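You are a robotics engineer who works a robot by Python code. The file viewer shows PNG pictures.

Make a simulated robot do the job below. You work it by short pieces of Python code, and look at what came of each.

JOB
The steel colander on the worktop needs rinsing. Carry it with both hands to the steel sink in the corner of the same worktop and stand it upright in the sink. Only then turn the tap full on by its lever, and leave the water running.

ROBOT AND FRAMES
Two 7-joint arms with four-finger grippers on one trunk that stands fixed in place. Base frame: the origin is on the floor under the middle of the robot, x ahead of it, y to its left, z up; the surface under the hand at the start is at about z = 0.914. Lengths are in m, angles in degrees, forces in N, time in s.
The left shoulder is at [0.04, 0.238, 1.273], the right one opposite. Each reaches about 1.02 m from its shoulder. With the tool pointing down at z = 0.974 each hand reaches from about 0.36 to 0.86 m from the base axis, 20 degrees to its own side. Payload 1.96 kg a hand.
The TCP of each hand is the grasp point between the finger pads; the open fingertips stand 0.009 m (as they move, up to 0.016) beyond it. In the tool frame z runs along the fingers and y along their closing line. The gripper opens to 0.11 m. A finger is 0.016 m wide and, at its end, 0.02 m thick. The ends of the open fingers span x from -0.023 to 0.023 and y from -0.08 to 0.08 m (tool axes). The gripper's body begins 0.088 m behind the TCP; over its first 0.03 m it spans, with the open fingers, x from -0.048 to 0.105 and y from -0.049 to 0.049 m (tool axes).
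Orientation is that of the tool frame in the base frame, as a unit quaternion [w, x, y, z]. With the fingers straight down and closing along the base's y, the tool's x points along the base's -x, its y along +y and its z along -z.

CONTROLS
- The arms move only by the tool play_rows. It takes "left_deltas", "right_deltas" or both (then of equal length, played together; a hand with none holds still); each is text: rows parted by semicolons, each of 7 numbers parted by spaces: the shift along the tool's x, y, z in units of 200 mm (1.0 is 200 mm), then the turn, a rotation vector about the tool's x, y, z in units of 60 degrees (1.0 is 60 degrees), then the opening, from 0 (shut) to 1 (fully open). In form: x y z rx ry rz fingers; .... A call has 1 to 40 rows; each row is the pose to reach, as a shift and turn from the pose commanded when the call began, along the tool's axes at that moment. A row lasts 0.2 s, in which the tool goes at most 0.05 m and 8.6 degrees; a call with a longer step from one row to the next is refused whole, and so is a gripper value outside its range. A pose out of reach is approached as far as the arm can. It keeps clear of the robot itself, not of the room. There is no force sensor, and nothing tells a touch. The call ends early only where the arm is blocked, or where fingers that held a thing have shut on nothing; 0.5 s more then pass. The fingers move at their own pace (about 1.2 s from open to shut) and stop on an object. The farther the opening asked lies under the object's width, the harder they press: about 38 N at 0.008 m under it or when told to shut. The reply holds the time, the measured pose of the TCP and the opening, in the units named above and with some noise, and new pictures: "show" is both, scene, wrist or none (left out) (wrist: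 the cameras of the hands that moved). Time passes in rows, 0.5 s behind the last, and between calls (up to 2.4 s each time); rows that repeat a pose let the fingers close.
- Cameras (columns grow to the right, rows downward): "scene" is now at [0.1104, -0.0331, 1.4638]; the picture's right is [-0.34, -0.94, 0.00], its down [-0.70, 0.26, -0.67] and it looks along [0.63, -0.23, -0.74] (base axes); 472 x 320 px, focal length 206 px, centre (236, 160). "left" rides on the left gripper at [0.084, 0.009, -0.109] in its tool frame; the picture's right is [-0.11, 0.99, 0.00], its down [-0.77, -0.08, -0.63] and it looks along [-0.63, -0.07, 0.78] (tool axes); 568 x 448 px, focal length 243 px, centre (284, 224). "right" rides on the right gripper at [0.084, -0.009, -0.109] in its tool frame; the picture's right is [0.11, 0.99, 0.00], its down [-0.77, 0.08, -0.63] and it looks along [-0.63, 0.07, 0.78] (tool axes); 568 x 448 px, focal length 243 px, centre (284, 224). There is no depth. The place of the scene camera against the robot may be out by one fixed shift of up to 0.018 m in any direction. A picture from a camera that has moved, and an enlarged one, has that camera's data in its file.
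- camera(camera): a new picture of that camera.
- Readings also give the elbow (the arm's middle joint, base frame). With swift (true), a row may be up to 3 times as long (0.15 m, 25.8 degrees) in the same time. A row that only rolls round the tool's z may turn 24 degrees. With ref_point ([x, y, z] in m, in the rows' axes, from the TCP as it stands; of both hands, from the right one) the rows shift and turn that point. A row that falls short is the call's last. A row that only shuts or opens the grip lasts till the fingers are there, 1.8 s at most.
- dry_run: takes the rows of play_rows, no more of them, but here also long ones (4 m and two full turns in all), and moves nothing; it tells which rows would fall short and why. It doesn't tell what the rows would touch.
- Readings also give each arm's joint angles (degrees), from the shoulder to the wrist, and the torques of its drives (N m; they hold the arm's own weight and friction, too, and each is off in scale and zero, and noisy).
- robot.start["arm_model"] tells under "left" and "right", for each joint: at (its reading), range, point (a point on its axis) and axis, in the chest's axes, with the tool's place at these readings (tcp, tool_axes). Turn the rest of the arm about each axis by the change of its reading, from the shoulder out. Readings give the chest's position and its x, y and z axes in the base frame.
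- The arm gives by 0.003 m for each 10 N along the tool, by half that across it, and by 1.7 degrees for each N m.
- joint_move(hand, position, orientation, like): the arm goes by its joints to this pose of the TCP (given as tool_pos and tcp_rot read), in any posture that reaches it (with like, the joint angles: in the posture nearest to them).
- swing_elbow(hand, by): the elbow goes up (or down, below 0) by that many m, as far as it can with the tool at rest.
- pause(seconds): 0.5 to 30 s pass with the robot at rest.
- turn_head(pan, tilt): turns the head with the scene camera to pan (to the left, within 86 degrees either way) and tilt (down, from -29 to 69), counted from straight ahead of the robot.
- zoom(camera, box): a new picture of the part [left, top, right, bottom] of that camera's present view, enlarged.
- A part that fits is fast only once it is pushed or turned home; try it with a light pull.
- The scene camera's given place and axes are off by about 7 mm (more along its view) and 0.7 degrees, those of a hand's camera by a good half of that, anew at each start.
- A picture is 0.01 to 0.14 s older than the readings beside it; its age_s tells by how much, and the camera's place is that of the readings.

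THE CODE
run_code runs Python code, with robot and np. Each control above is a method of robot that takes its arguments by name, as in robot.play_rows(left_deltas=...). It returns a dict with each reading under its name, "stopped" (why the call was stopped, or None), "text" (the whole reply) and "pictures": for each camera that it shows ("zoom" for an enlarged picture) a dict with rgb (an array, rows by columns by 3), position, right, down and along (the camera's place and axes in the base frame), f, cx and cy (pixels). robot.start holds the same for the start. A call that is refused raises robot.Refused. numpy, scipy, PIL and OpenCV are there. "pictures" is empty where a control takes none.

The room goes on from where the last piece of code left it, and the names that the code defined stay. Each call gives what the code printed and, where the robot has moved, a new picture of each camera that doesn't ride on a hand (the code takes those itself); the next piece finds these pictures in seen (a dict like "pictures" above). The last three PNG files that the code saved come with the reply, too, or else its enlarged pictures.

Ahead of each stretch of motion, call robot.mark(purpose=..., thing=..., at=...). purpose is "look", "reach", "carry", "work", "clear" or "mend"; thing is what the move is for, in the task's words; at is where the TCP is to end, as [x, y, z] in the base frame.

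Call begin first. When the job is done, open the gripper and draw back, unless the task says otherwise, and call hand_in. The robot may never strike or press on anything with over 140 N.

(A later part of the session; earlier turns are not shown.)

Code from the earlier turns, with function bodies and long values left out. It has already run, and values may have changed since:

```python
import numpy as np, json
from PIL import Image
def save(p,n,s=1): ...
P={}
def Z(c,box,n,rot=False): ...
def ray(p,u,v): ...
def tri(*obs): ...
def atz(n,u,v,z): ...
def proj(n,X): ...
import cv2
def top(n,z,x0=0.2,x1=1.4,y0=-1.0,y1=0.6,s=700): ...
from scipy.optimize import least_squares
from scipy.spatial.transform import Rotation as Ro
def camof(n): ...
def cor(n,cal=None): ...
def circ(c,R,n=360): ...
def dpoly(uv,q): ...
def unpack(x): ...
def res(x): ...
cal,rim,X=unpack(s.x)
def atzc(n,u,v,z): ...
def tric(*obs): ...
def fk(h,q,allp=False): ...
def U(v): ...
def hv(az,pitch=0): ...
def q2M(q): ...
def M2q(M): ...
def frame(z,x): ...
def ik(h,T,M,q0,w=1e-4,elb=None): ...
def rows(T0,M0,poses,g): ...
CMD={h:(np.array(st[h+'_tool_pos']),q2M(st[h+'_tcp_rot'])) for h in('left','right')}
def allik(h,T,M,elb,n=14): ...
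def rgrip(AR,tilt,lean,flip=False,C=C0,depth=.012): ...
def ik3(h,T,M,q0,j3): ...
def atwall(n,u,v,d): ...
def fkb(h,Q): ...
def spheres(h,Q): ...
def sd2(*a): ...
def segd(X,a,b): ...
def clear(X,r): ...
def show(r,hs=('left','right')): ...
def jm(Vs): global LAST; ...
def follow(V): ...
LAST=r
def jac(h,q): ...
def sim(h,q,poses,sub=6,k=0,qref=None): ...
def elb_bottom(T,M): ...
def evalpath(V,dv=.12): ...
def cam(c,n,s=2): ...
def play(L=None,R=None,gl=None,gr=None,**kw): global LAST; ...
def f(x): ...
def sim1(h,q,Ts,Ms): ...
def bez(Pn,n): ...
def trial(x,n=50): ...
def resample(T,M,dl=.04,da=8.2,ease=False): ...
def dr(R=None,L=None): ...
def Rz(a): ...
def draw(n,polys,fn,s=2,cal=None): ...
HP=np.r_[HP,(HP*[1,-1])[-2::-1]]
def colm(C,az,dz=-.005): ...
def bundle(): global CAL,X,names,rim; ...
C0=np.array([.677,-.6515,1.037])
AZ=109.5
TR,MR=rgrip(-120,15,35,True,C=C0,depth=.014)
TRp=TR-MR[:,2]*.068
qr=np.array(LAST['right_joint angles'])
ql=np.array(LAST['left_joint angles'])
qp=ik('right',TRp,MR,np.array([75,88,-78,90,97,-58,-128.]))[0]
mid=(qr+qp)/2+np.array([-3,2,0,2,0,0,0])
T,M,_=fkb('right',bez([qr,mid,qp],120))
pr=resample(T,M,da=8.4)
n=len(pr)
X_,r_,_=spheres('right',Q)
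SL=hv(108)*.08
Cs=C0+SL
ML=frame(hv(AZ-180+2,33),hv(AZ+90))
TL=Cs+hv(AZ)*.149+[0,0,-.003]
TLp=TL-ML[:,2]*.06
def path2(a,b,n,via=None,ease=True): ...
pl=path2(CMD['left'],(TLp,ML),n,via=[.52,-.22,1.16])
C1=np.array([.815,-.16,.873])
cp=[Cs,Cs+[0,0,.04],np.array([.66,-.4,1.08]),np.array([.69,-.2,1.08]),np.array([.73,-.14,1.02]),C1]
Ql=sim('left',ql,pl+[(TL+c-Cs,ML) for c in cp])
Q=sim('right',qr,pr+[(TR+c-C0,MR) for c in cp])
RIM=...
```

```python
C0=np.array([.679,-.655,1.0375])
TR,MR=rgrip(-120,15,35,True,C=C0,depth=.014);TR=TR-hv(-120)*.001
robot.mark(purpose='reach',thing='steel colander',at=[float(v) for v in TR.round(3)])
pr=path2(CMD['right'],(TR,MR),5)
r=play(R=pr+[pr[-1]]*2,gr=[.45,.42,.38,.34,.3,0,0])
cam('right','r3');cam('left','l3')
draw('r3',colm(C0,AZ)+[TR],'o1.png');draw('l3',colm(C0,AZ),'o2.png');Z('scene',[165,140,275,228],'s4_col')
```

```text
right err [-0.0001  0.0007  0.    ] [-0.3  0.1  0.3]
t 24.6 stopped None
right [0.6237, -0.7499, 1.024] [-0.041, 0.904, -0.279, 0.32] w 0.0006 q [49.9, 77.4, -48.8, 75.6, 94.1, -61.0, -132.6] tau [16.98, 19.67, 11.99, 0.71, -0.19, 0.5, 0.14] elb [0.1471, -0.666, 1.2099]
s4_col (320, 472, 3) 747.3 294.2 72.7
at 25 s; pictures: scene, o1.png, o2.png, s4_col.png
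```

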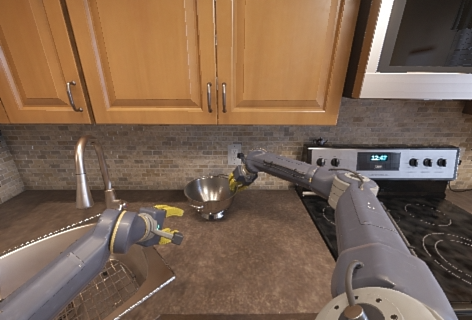

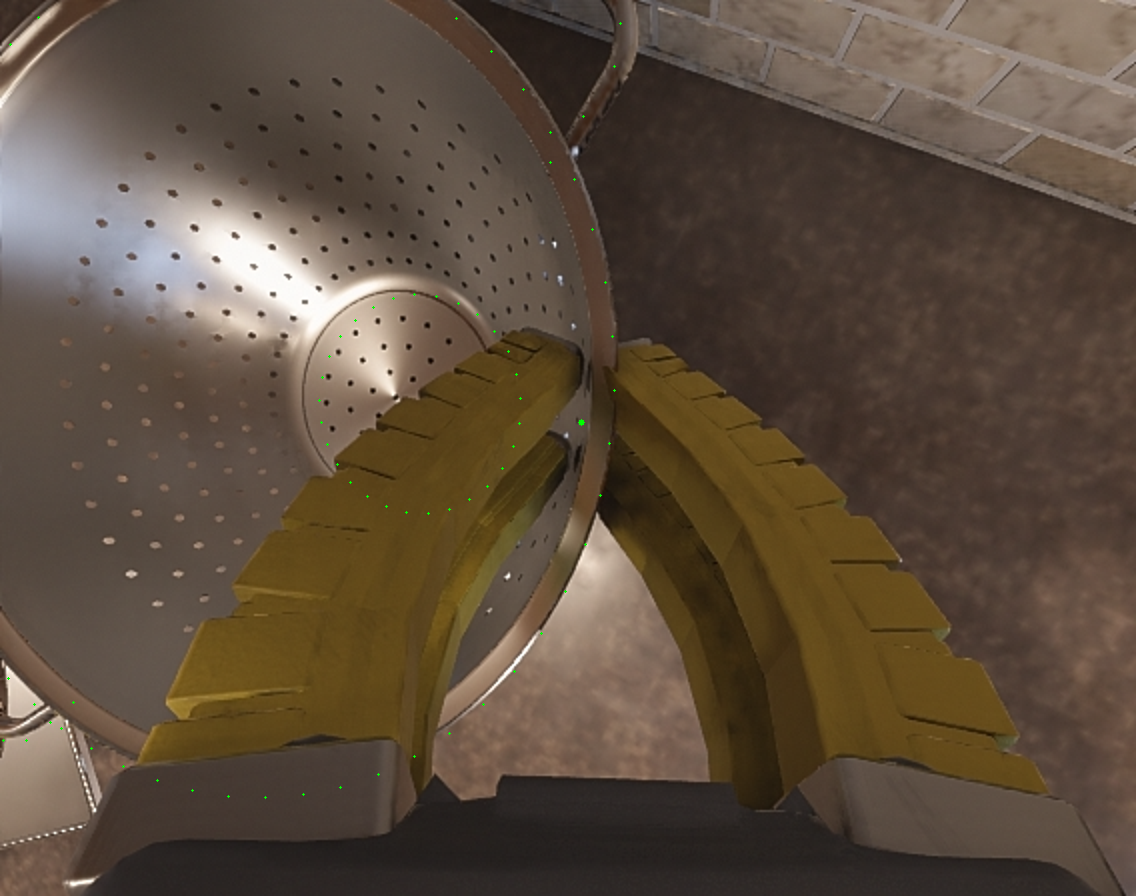

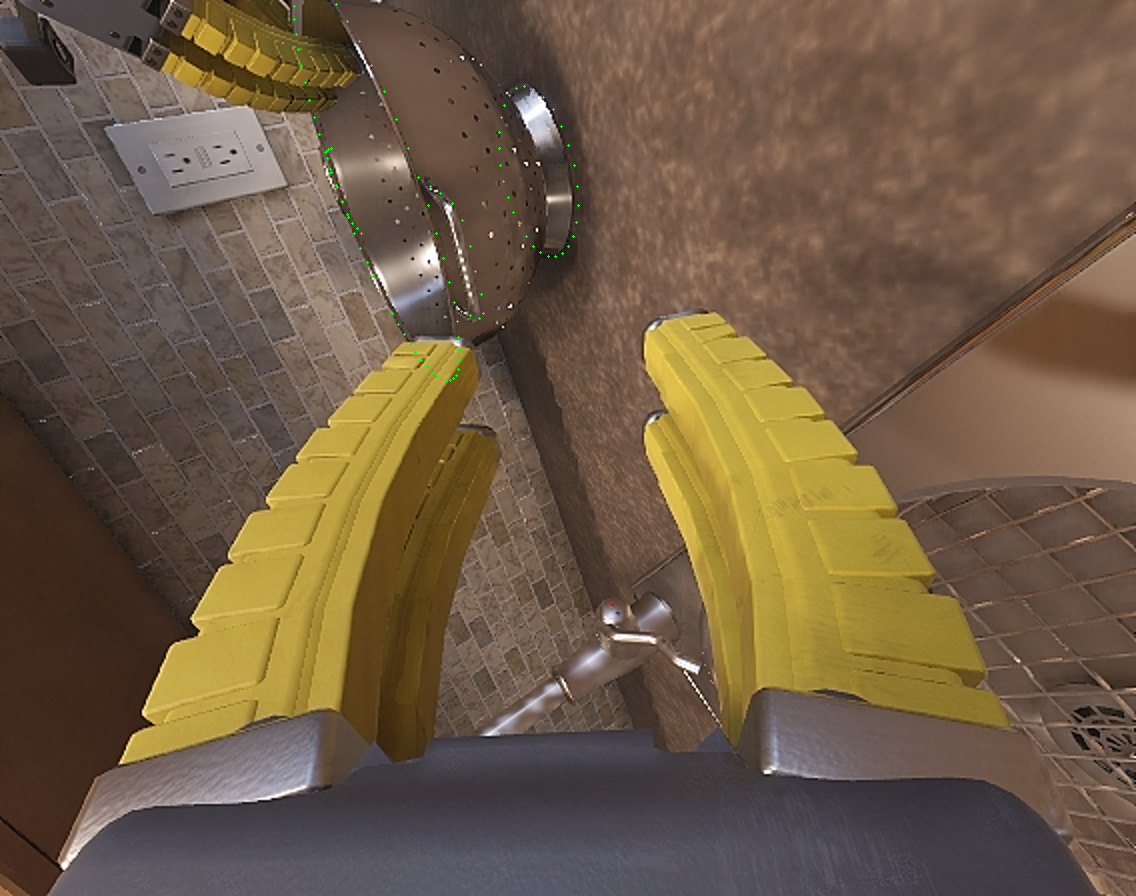

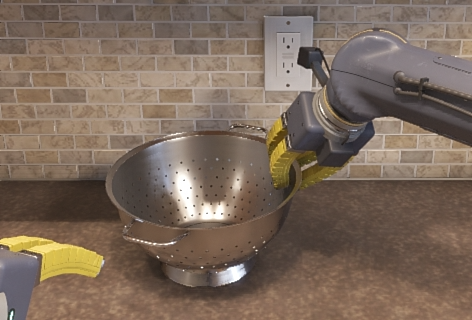

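```python
def intool(n,h,u,v,xx):
    o,d=ray(cor(n),u,v);T,M=CMD[h];o=M.T@(o-T);d=M.T@d;return (o+d*(xx-o[0])/d[0]).round(4)
print([intool('r3','right',u/2,v/2,xx) for u,v,xx in[(581,349,.023),(582,380,.007),(568,435,-.007),(565,462,-.023),(528,329,.023)]])
for sl in(.06,.065,.07,.075,.08):
    t=C0+hv(108)*sl+hv(107)*.15+[0,0,-.004];print(sl,dr(L=[(t,frame(hv(-72,33),hv(197)))]))
robot.mark(purpose='carry',thing='steel colander',at=[float(v) for v in (TR+hv(108)*.078).round(3)])
SL=hv(108)*.078
r=play(R=path2(CMD['right'],(TR+SL,MR),7),gr=0)
cam('right','r4');cam('left','l4');Cs=C0+SL
draw('l4',colm(Cs,107),'o2.png');Z('left',[180,70,330,190],'l4_h');Z('scene',[150,165,250,245],'s5_col')
```

```text
[array([ 0.023 , -0.0031, -0.0027]), array([ 0.007 , -0.0004,  0.0103]), array([-0.007 , -0.0028,  0.003 ]), array([-0.023 , -0.0019,  0.0099]), array([ 0.023 , -0.0161,  0.005 ])]
0.06 every row is in reach
0.065 every row is in reach
0.07 every row is in reach
0.075 every row is in reach
0.08 every row is in reach
right err [-0.0001  0.0002  0.0003] [-0.2 -0.  -0.1]
t 26.3 stopped None
right [0.5996, -0.6762, 1.0243] [-0.041, 0.903, -0.283, 0.321] w 0.0014 q [46.5, 81.9, -50.4, 92.8, 85.4, -60.1, -114.3] tau [12.1, 16.47, 10.31, 1.19, 0.48, 0.21, 0.08] elb [0.1201, -0.6735, 1.2271]
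l4_h (448, 568, 3) 906.4 392.3 574.9
s5_col (320, 472, 3) 822.1 380.0 -20.0
at 26 s; pictures: scene, o2.png, l4_h.png, s5_col.png
```

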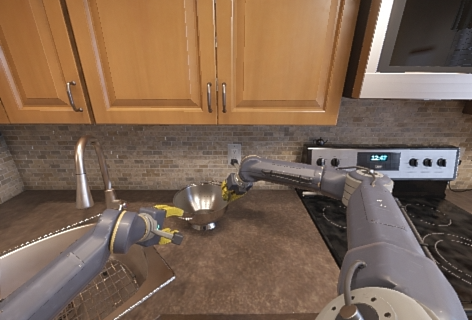

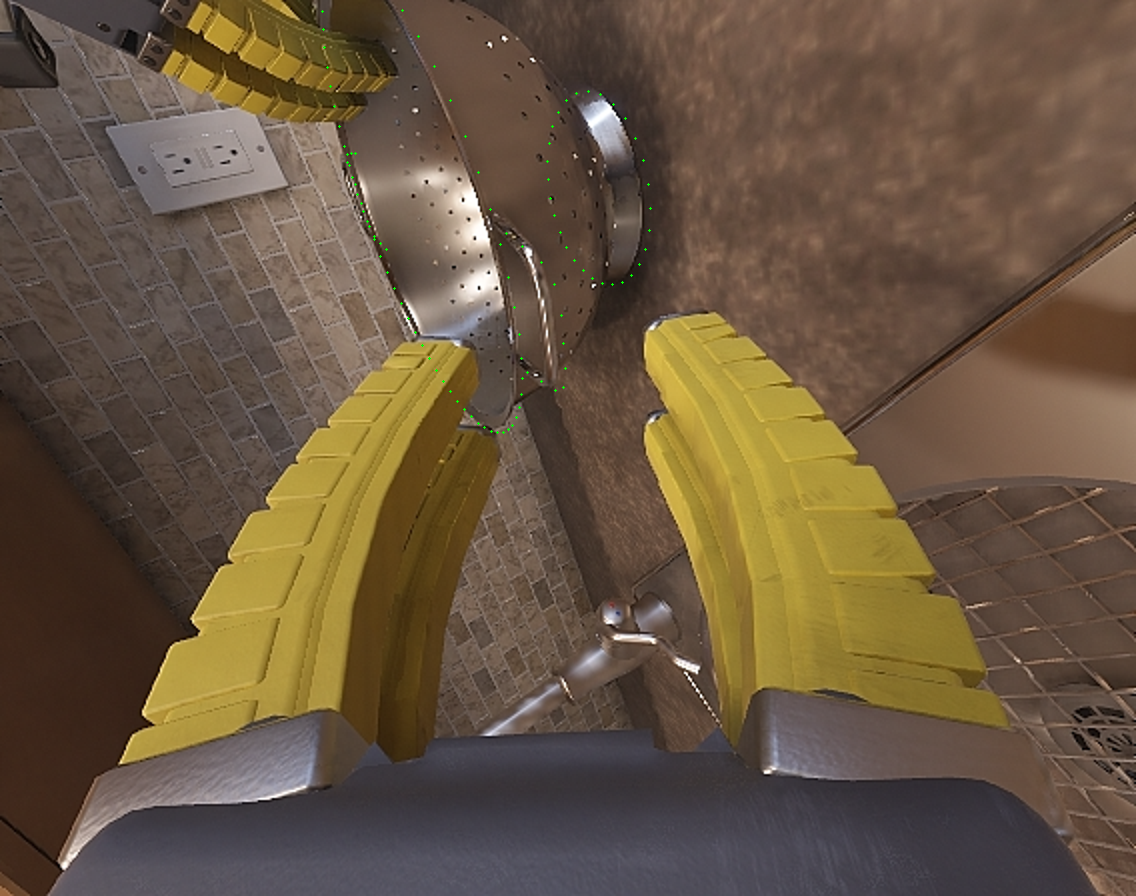

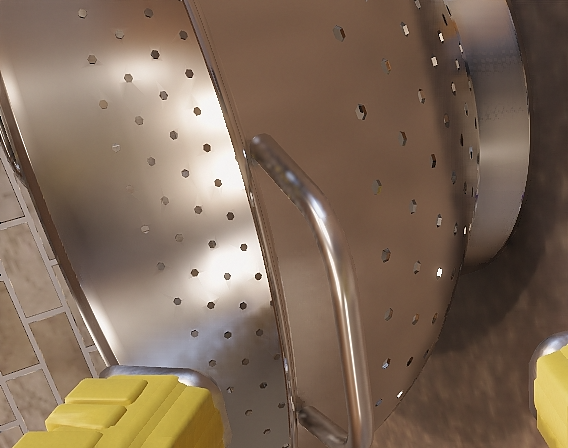

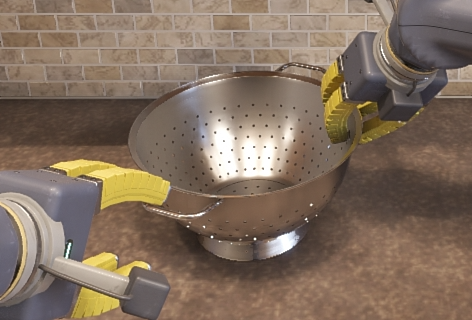

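```python
HO=[('l4',u/2,v/2) for u,v in [(499,220),(516,236),(531,258),(541,295),(548,340),(551,376),(535,378),(523,367)]]+[('s5_col',u,v) for u,v in [(146,206),(160,212),(183,217),(200,213),(217,202)]]
RO=[('l4',u/2,v/2) for u,v in [(400,5),(437,85),(470,165),(500,255),(516,340),(517,400),(500,431),(385,265),(345,150)]]+[('s5_col',u,v) for u,v in [(128,138),(150,103),(200,79),(260,70),(310,77),(340,165),(290,190),(230,199),(140,168)]]
def hm(x):
    C=x[:3];a=x[3];return np.array([C+hv(a)*(.112+(r-.112)*x[4])+hv(a+90)*t*x[5]+[0,0,-.005+x[6]*(r-.112)/.037] for r,t in HP])
def fr(x):
    H=hm(x);Cc=circ(x[:3],.1203)
    return np.r_[[dpoly(proj(cor(n),H),np.array([u,v]))/P[n]['f']/(.002 if n[0]=='l' else .004) for n,u,v in HO],[dpoly(proj(cor(n),Cc),np.array([u,v]))/P[n]['f']/(.003 if n[0]=='l' else .004) for n,u,v in RO],(x[4]-1)/.05,(x[5]-1)/.04,x[6]/.003]
s=least_squares(fr,np.r_[Cs,107,1,1,0],x_scale=[.01,.01,.01,2,.1,.1,.01]);print(s.cost,s.x.round(4),Cs);H=hm(s.x);print(H.round(4));hx=s.x
draw('l4',[H,circ(s.x[:3],.12,60)],'o2.png');draw('r4',[H,circ(s.x[:3],.12,60)],'o1.png')
print([intool('l4','left',u/2,v/2,xx) for u,v,xx in[(474,349,.023),(645,330,.023),(497,445,-.007),(646,428,-.007)]])
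```

```text
12.23426963155691 [ 6.553000e-01 -5.835000e-01  1.038100e+00  1.085849e+02  9.901000e-01
  1.037600e+00  4.200000e-03] [ 0.65489667 -0.58081759  1.0375    ]
[[ 0.5872 -0.4883  1.0331]
 [ 0.5845 -0.4756  1.0346]
 [ 0.5829 -0.4626  1.0361]
 [ 0.5863 -0.4531  1.037 ]
 [ 0.5961 -0.4466  1.0373]
 [ 0.6079 -0.4427  1.0373]
 [ 0.6197 -0.4387  1.0373]
 [ 0.6315 -0.4379  1.037 ]
 [ 0.6399 -0.4434  1.0361]
 [ 0.6465 -0.4548  1.0346]
 [ 0.6521 -0.4665  1.0331]]
[array([ 0.023 , -0.0224,  0.0063]), array([0.023 , 0.0229, 0.0083]), array([-0.007 , -0.0216,  0.0031]), array([-0.007 ,  0.0229,  0.0056])]
at 26 s; pictures: o2.png, o1.png
```

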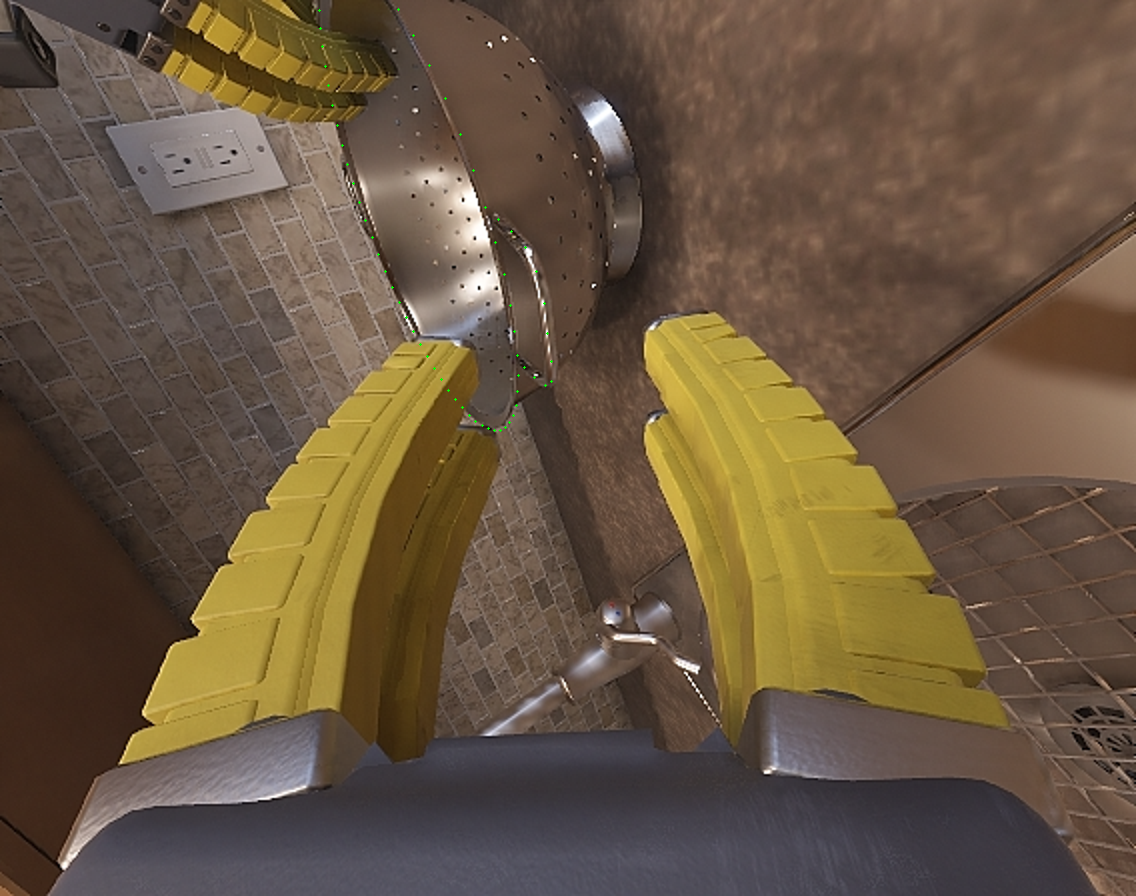

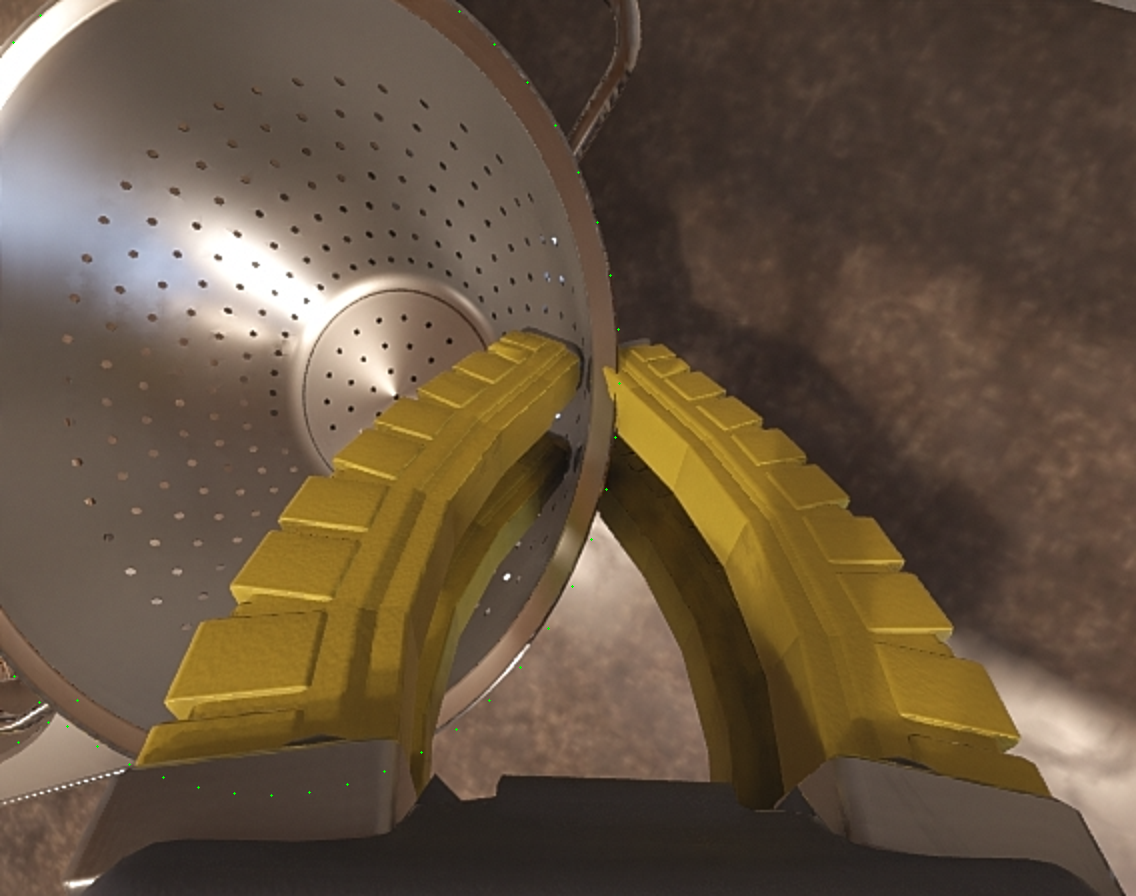

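```python
AZ=108.5;Cs=hx[:3].copy()
ML=frame(hv(AZ-180,34),hv(AZ+90));TL=H[5]+ML[:,2]*.002
robot.mark(purpose='reach',thing='steel colander',at=[float(v) for v in TL.round(3)])
r=play(L=path2(CMD['left'],(TL,ML),5),gl=[.38,.34,.3,.26,.24])
cam('left','l5');Z('left',[220,130,350,260],'l5_h');draw('l5_h',[H,TL],'o2.png');Z('scene',[160,195,215,238],'s6_h')
```

```text
left err [ 0.0019 -0.0002 -0.0014] [-0.1  0.1  0.2]
t 27.8 stopped None
left [0.6104, -0.4444, 1.0348] [0.075, -0.144, 0.871, -0.464] w 0.0279 q [67.0, -21.1, -71.4, 56.6, -136.1, 49.9, -103.1] tau [27.87, -9.11, 7.43, 4.46, 0.16, -0.87, 0.05] elb [0.4143, 0.0507, 1.1266]
l5_h (448, 568, 3) 836.7 280.6 323.9
s6_h (320, 472, 3) 1529.4 596.9 -260.5
at 28 s; pictures: scene, l5_h.png, o2.png, s6_h.png
```

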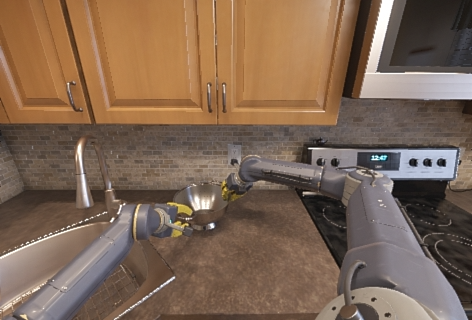

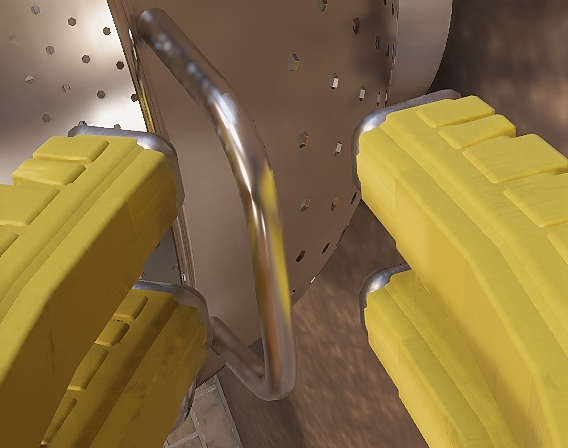

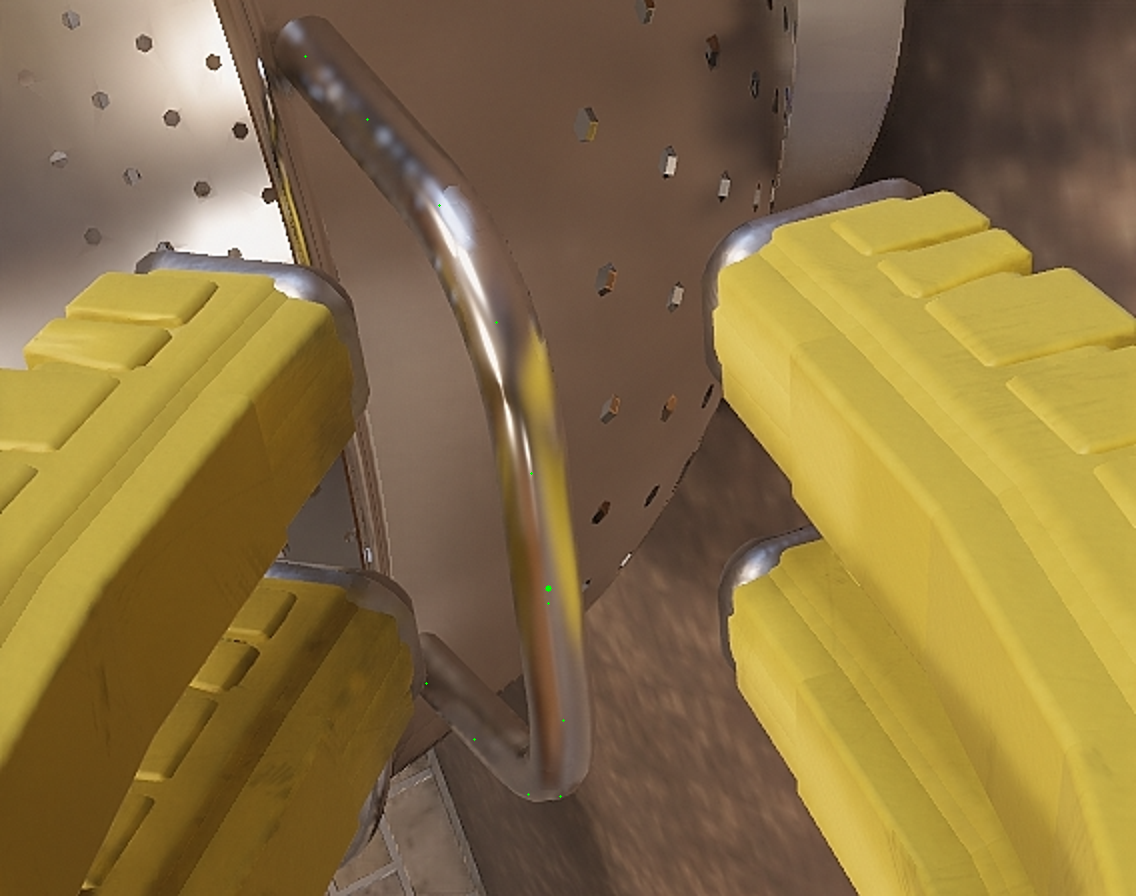

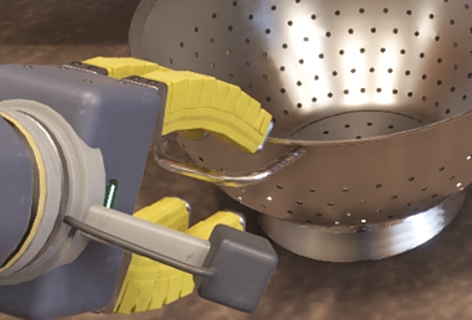

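```python
r=play(L=[CMD['left']],gl=0)
Z('left',[220,130,350,260],'l6_h');Z('scene',[150,165,250,245],'s7_col');cam('right','r6',1);
```

```text
left err [ 0.0003 -0.0024 -0.0018] [-0.2 -0.   0.1]
t 28.9 stopped None
left [0.6088, -0.4466, 1.0344] [0.076, -0.143, 0.87, -0.465] w 0.0002 q [67.0, -21.3, -71.4, 56.3, -136.3, 49.8, -103.0] tau [27.3, -6.89, 7.66, 4.01, 0.06, -0.51, 0.01] elb [0.4149, 0.0485, 1.128]
l6_h (448, 568, 3) 836.7 280.6 323.9
s7_col (320, 472, 3) 822.1 380.0 -20.0
at 29 s; pictures: scene, l6_h.png, s7_col.png, r6.png
```

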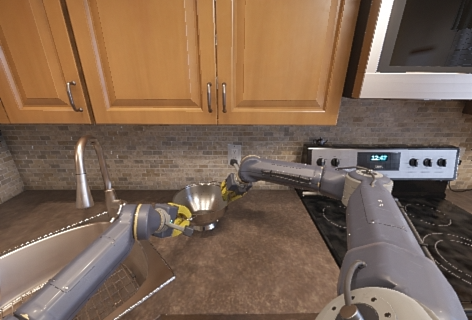

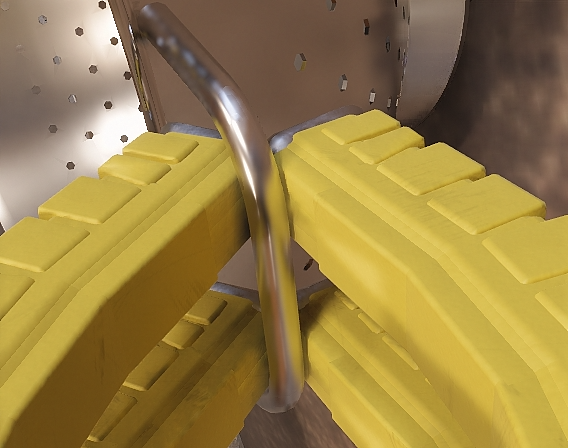

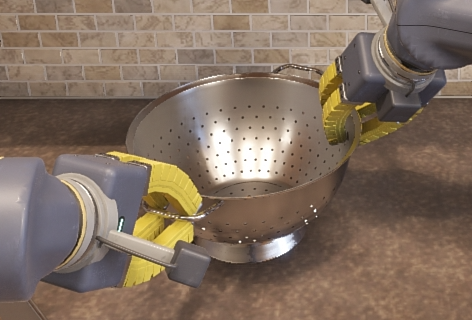

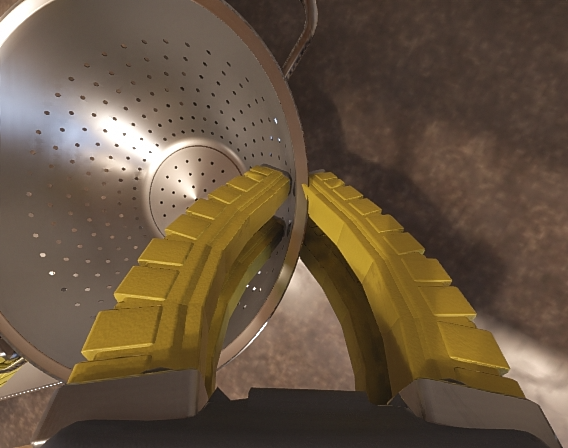

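```python
GL=CMD['left'];GR=CMD['right'];Cg=Cs+[-.001,.002,0]
def hands(C,yaw=0):
    R=Rz(yaw);return (C+R@(GL[0]-Cg),R@GL[1]),(C+R@(GR[0]-Cg),R@GR[1])
wp=np.array([Cg,Cg+[0,.012,.028],[.658,-.50,1.082],[.668,-.36,1.084],[.69,-.23,1.074],[.735,-.165,1.035],[.785,-.155,.97],[.808,-.16,.915]])
d=np.r_[0,np.cumsum(np.linalg.norm(np.diff(wp,axis=0),axis=1))]
from scipy.interpolate import PchipInterpolator
sp=PchipInterpolator(d,wp);n=30;t=np.linspace(0,1,n+1)[1:];u=(.25*t+.75*(3*t*t-2*t**3));cs=sp(u*d[-1])
pl,pr=zip(*[hands(c,3*a) for c,a in zip(cs,u)]);pl=list(pl);pr=list(pr)
fin=hands(np.array([.812,-.162,.872]),3)
ql=np.array(LAST['left_joint angles']);qr=np.array(LAST['right_joint angles'])
for h,q,p in(('left',ql,pl+[fin[0]]),('right',qr,pr+[fin[1]])):
    Q=sim(h,q,p,sub=2);E=fkb(h,Q)[2][3];print(h,Q[-1].round(),E[-1].round(3),E[:,2].min().round(3))
tx=dr(pr+[fin[1]],pl+[fin[0]]);print(tx)
```

```text
left [  55.   16.  -62.   61. -100.   49. -153.] [0.403 0.336 1.037] 1.037
right [ 53.  34. -64.  85.  52. -79. -76.] [ 0.356 -0.46   1.054] 1.054
every row is in reach
at 29 s; pictures: scene
```

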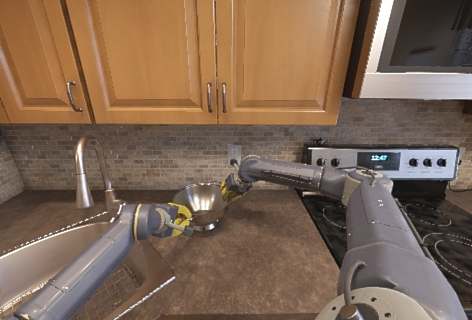

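```python
robot.mark(purpose='carry',thing='steel colander',at=[float(v) for v in fin[1][0].round(3)])
robot.turn_head(pan=-16,tilt=36)
r=play(L=pl,R=pr,gl=0,gr=0)
cam('left','l7');cam('right','r7');Z('scene',[150,90,330,225],'s8')
```

```text
left err [ 0.0013 -0.0018 -0.0013] [-0.2  0.3 -0.1]
right err [-0.0027  0.0028 -0.0012] [0.3 0.4 0.3]
t 36.7 stopped None
left [0.7563, -0.0271, 0.9118] [0.085, -0.165, 0.867, -0.462] w 0.0002 q [58.0, 18.9, -64.2, 66.9, -101.3, 49.9, -146.3] tau [32.04, 2.41, 9.43, 3.06, 0.31, -0.82, -0.13] elb [0.4123, 0.3548, 1.0591]
right [0.7557, -0.2548, 0.8997] [-0.054, 0.912, -0.258, 0.315] w 0.0004 q [55.5, 35.2, -63.3, 89.3, 56.6, -85.4, -73.4] tau [30.51, 8.92, 12.15, 3.53, -1.45, -0.69, 0.14] elb [0.36, -0.4691, 1.0713]
s8 (320, 472, 3) 487.1 226.5 165.9
at 37 s; pictures: scene, l7.png, r7.png, s8.png
```

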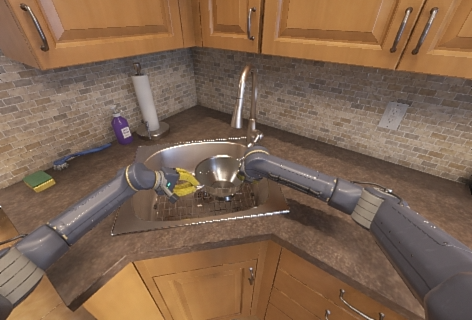

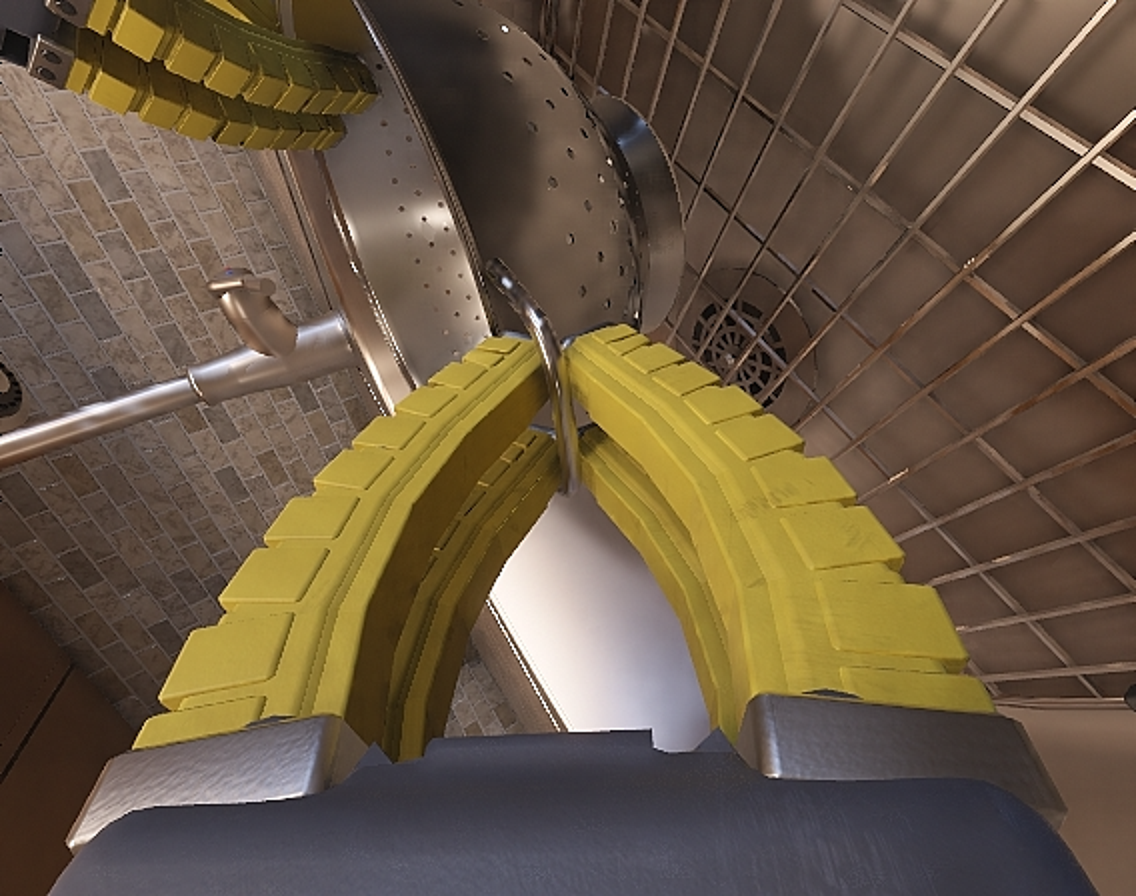

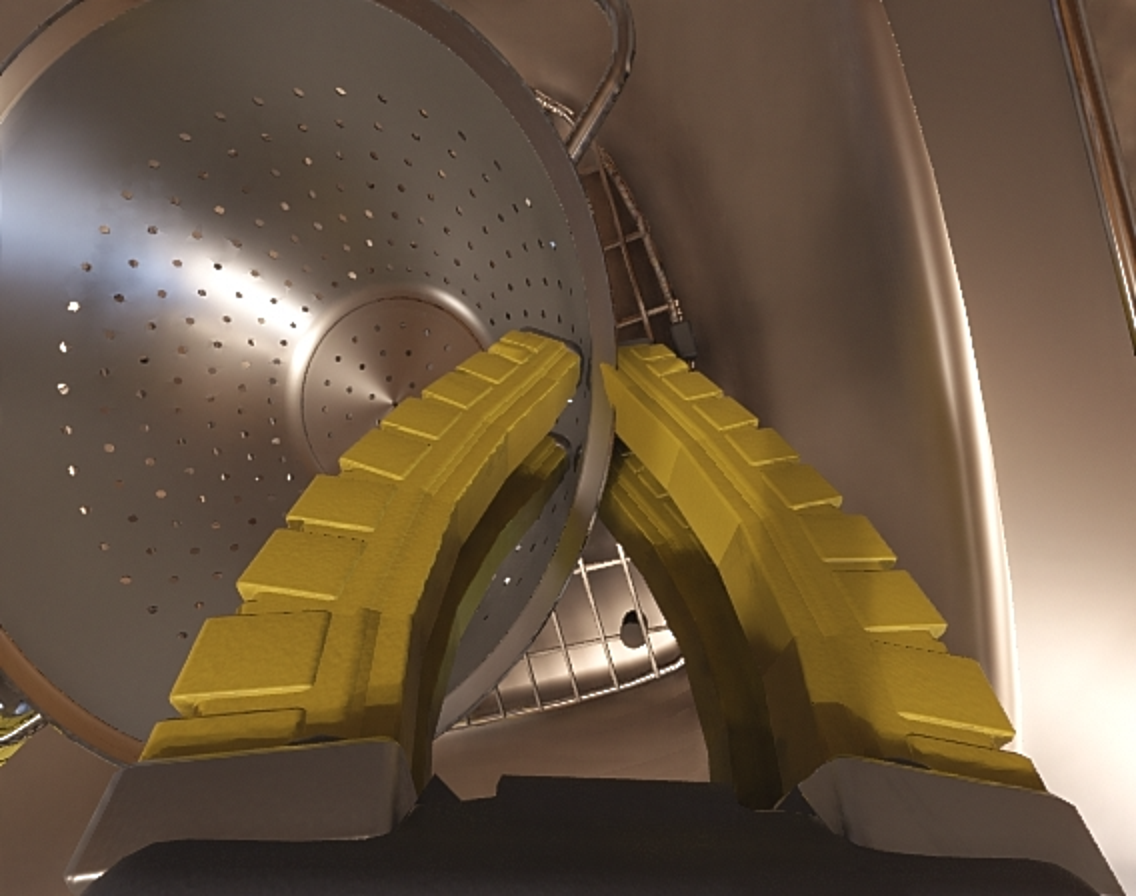

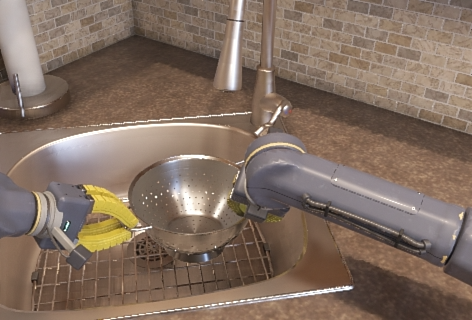

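```python
print('drain',tric(('l7',731/2,358/2),('lz_sink',303,257),('s1_sink',241,176)))
print('bumpR',tric(('r7',684/2,341/2),('lz_sink',79,293),('s1_sink',363,165)))
from scipy.ndimage import gaussian_filter as gf
def rect(n,z,x0=.68,x1=.82,y0=-.04,y1=.08,s=1500):
    xs=np.linspace(x1,x0,int((x1-x0)*s));ys=np.linspace(y1,y0,int((y1-y0)*s));A,B=np.meshgrid(xs,ys,indexing='ij')
    uv=proj(cor(n),np.c_[A.ravel(),B.ravel(),np.full(A.size,z)]).reshape(len(xs),len(ys),2).astype(np.float32)
    return cv2.remap(np.asarray(P[n]['rgb']).astype(np.uint8),uv[...,0]-.5,uv[...,1]-.5,cv2.INTER_LINEAR)
ims=[np.vstack([rect(n,z,.64,.88,-.08,.12) for n in('l7','lz_sink')]) for z in(.745,.755,.765)]
Image.fromarray(np.hstack(ims)).save('g.png')
for z in np.arange(.735,.78,.003):
    a,b=[rect(n,z,.70,.82,-.04,.06).astype(float).mean(2) for n in('l7','lz_sink')];a,b=[gf(np.abs(i-gf(i,5)),2) for i in(a,b)];a,b=[i-gf(i,12) for i in(a,b)]
    print(round(z,3),round(np.corrcoef(a.ravel(),b.ravel())[0,1],2),end='; ')
Z('left',[85,115,185,205],'l7_lever');draw('l7',colm(cs[-1],AZ+3)[:1]+[circ(cs[-1]-[0,0,.1235],.059,40)],'o1.png')
```

```text
drain (array([ 0.8537, -0.0743,  0.7422]), [0.0006, 0.0012, 0.0006])
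bumpR (array([ 0.7864, -0.2997,  0.75  ]), [0.0017, 0.0004, 0.0014])
0.735 0.06; 0.738 0.11; 0.741 0.17; 0.744 0.25; 0.747 0.32; 0.75 0.38; 0.753 0.4; 0.756 0.42; 0.759 0.44; 0.762 0.44; 0.765 0.44; 0.768 0.42; 0.771 0.39; 0.774 0.36; 0.777 0.33; 0.78 0.29; l7_lever (448, 568, 3) 1208.5 1025.7 542.6
at 37 s; pictures: g.png, l7_lever.png, o1.png
```

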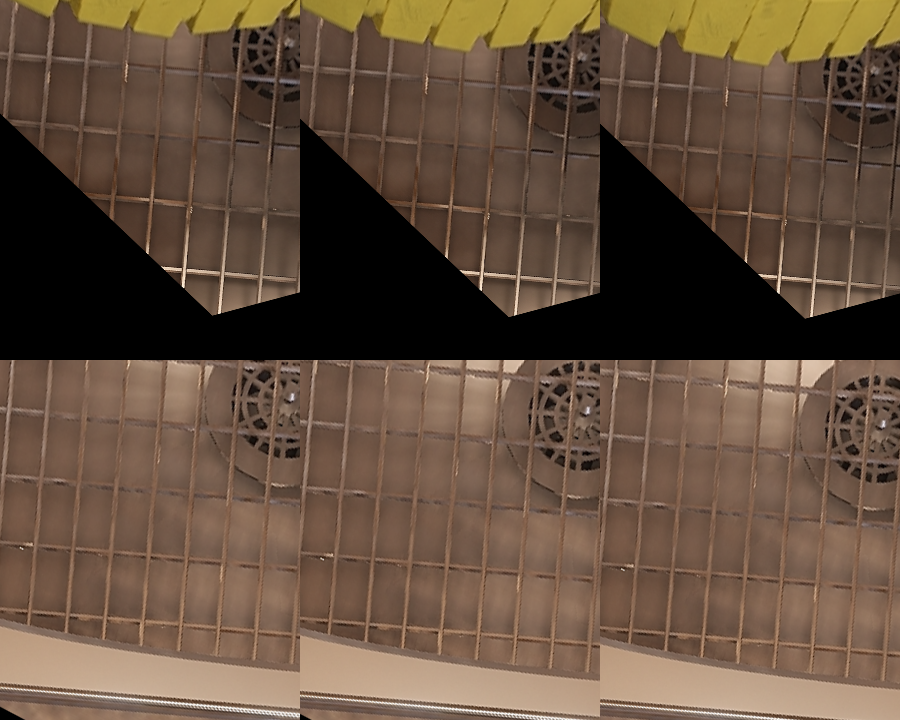

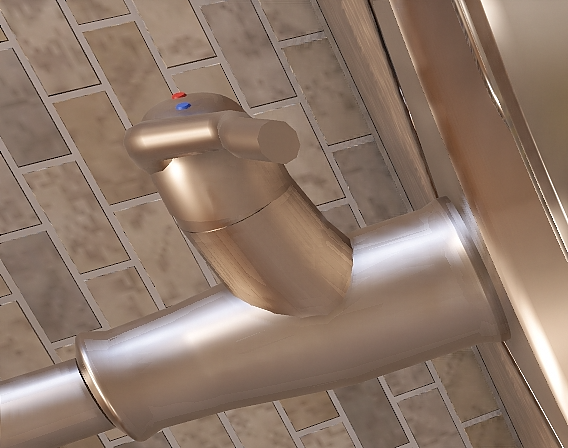

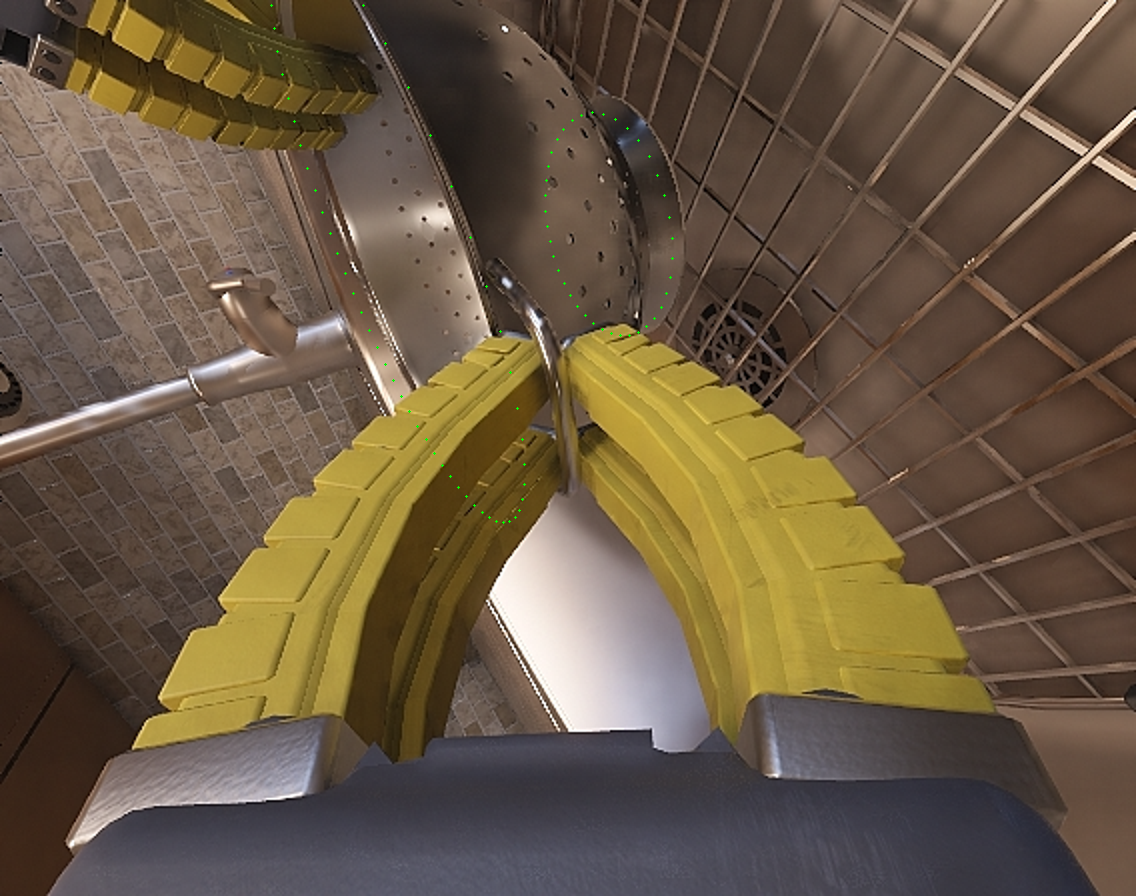

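```python
C1=np.array([.812,-.162,.878]);c0=cs[-1].copy()
pl,pr=zip(*[hands(c0+(C1-c0)*a,3) for a in(.2,.45,.68,.84,.94,1)])
r=play(L=list(pl),R=list(pr),gl=0,gr=0)
cam('left','l8');draw('l8',colm(C1,AZ+3)[:1]+[circ(C1-[0,0,.1235],.059,40)],'o1.png');Z('scene',[150,90,330,225],'s9')
```

```text
left err [ 0.0009 -0.0018 -0.    ] [-0.   0.  -0.4]
right err [-0.0009  0.002  -0.0002] [0.2 0.  0.3]
t 38.2 stopped None
left [0.7599, -0.0291, 0.8761] [0.086, -0.162, 0.868, -0.462] w 0.0002 q [55.9, 16.6, -63.6, 61.3, -98.6, 48.7, -152.7] tau [31.28, 3.6, 8.67, 3.47, 0.38, -0.63, 0.05] elb [0.4054, 0.3365, 1.0435]
right [0.7615, -0.2576, 0.8637] [-0.054, 0.911, -0.257, 0.318] w 0.0006 q [53.5, 34.1, -64.2, 85.5, 52.5, -80.2, -75.3] tau [28.02, 8.31, 10.65, 2.4, -1.11, -0.65, 0.23] elb [0.3567, -0.4593, 1.0584]
s9 (320, 472, 3) 487.1 226.5 165.9
at 38 s; pictures: scene, l8.png, o1.png, s9.png
```

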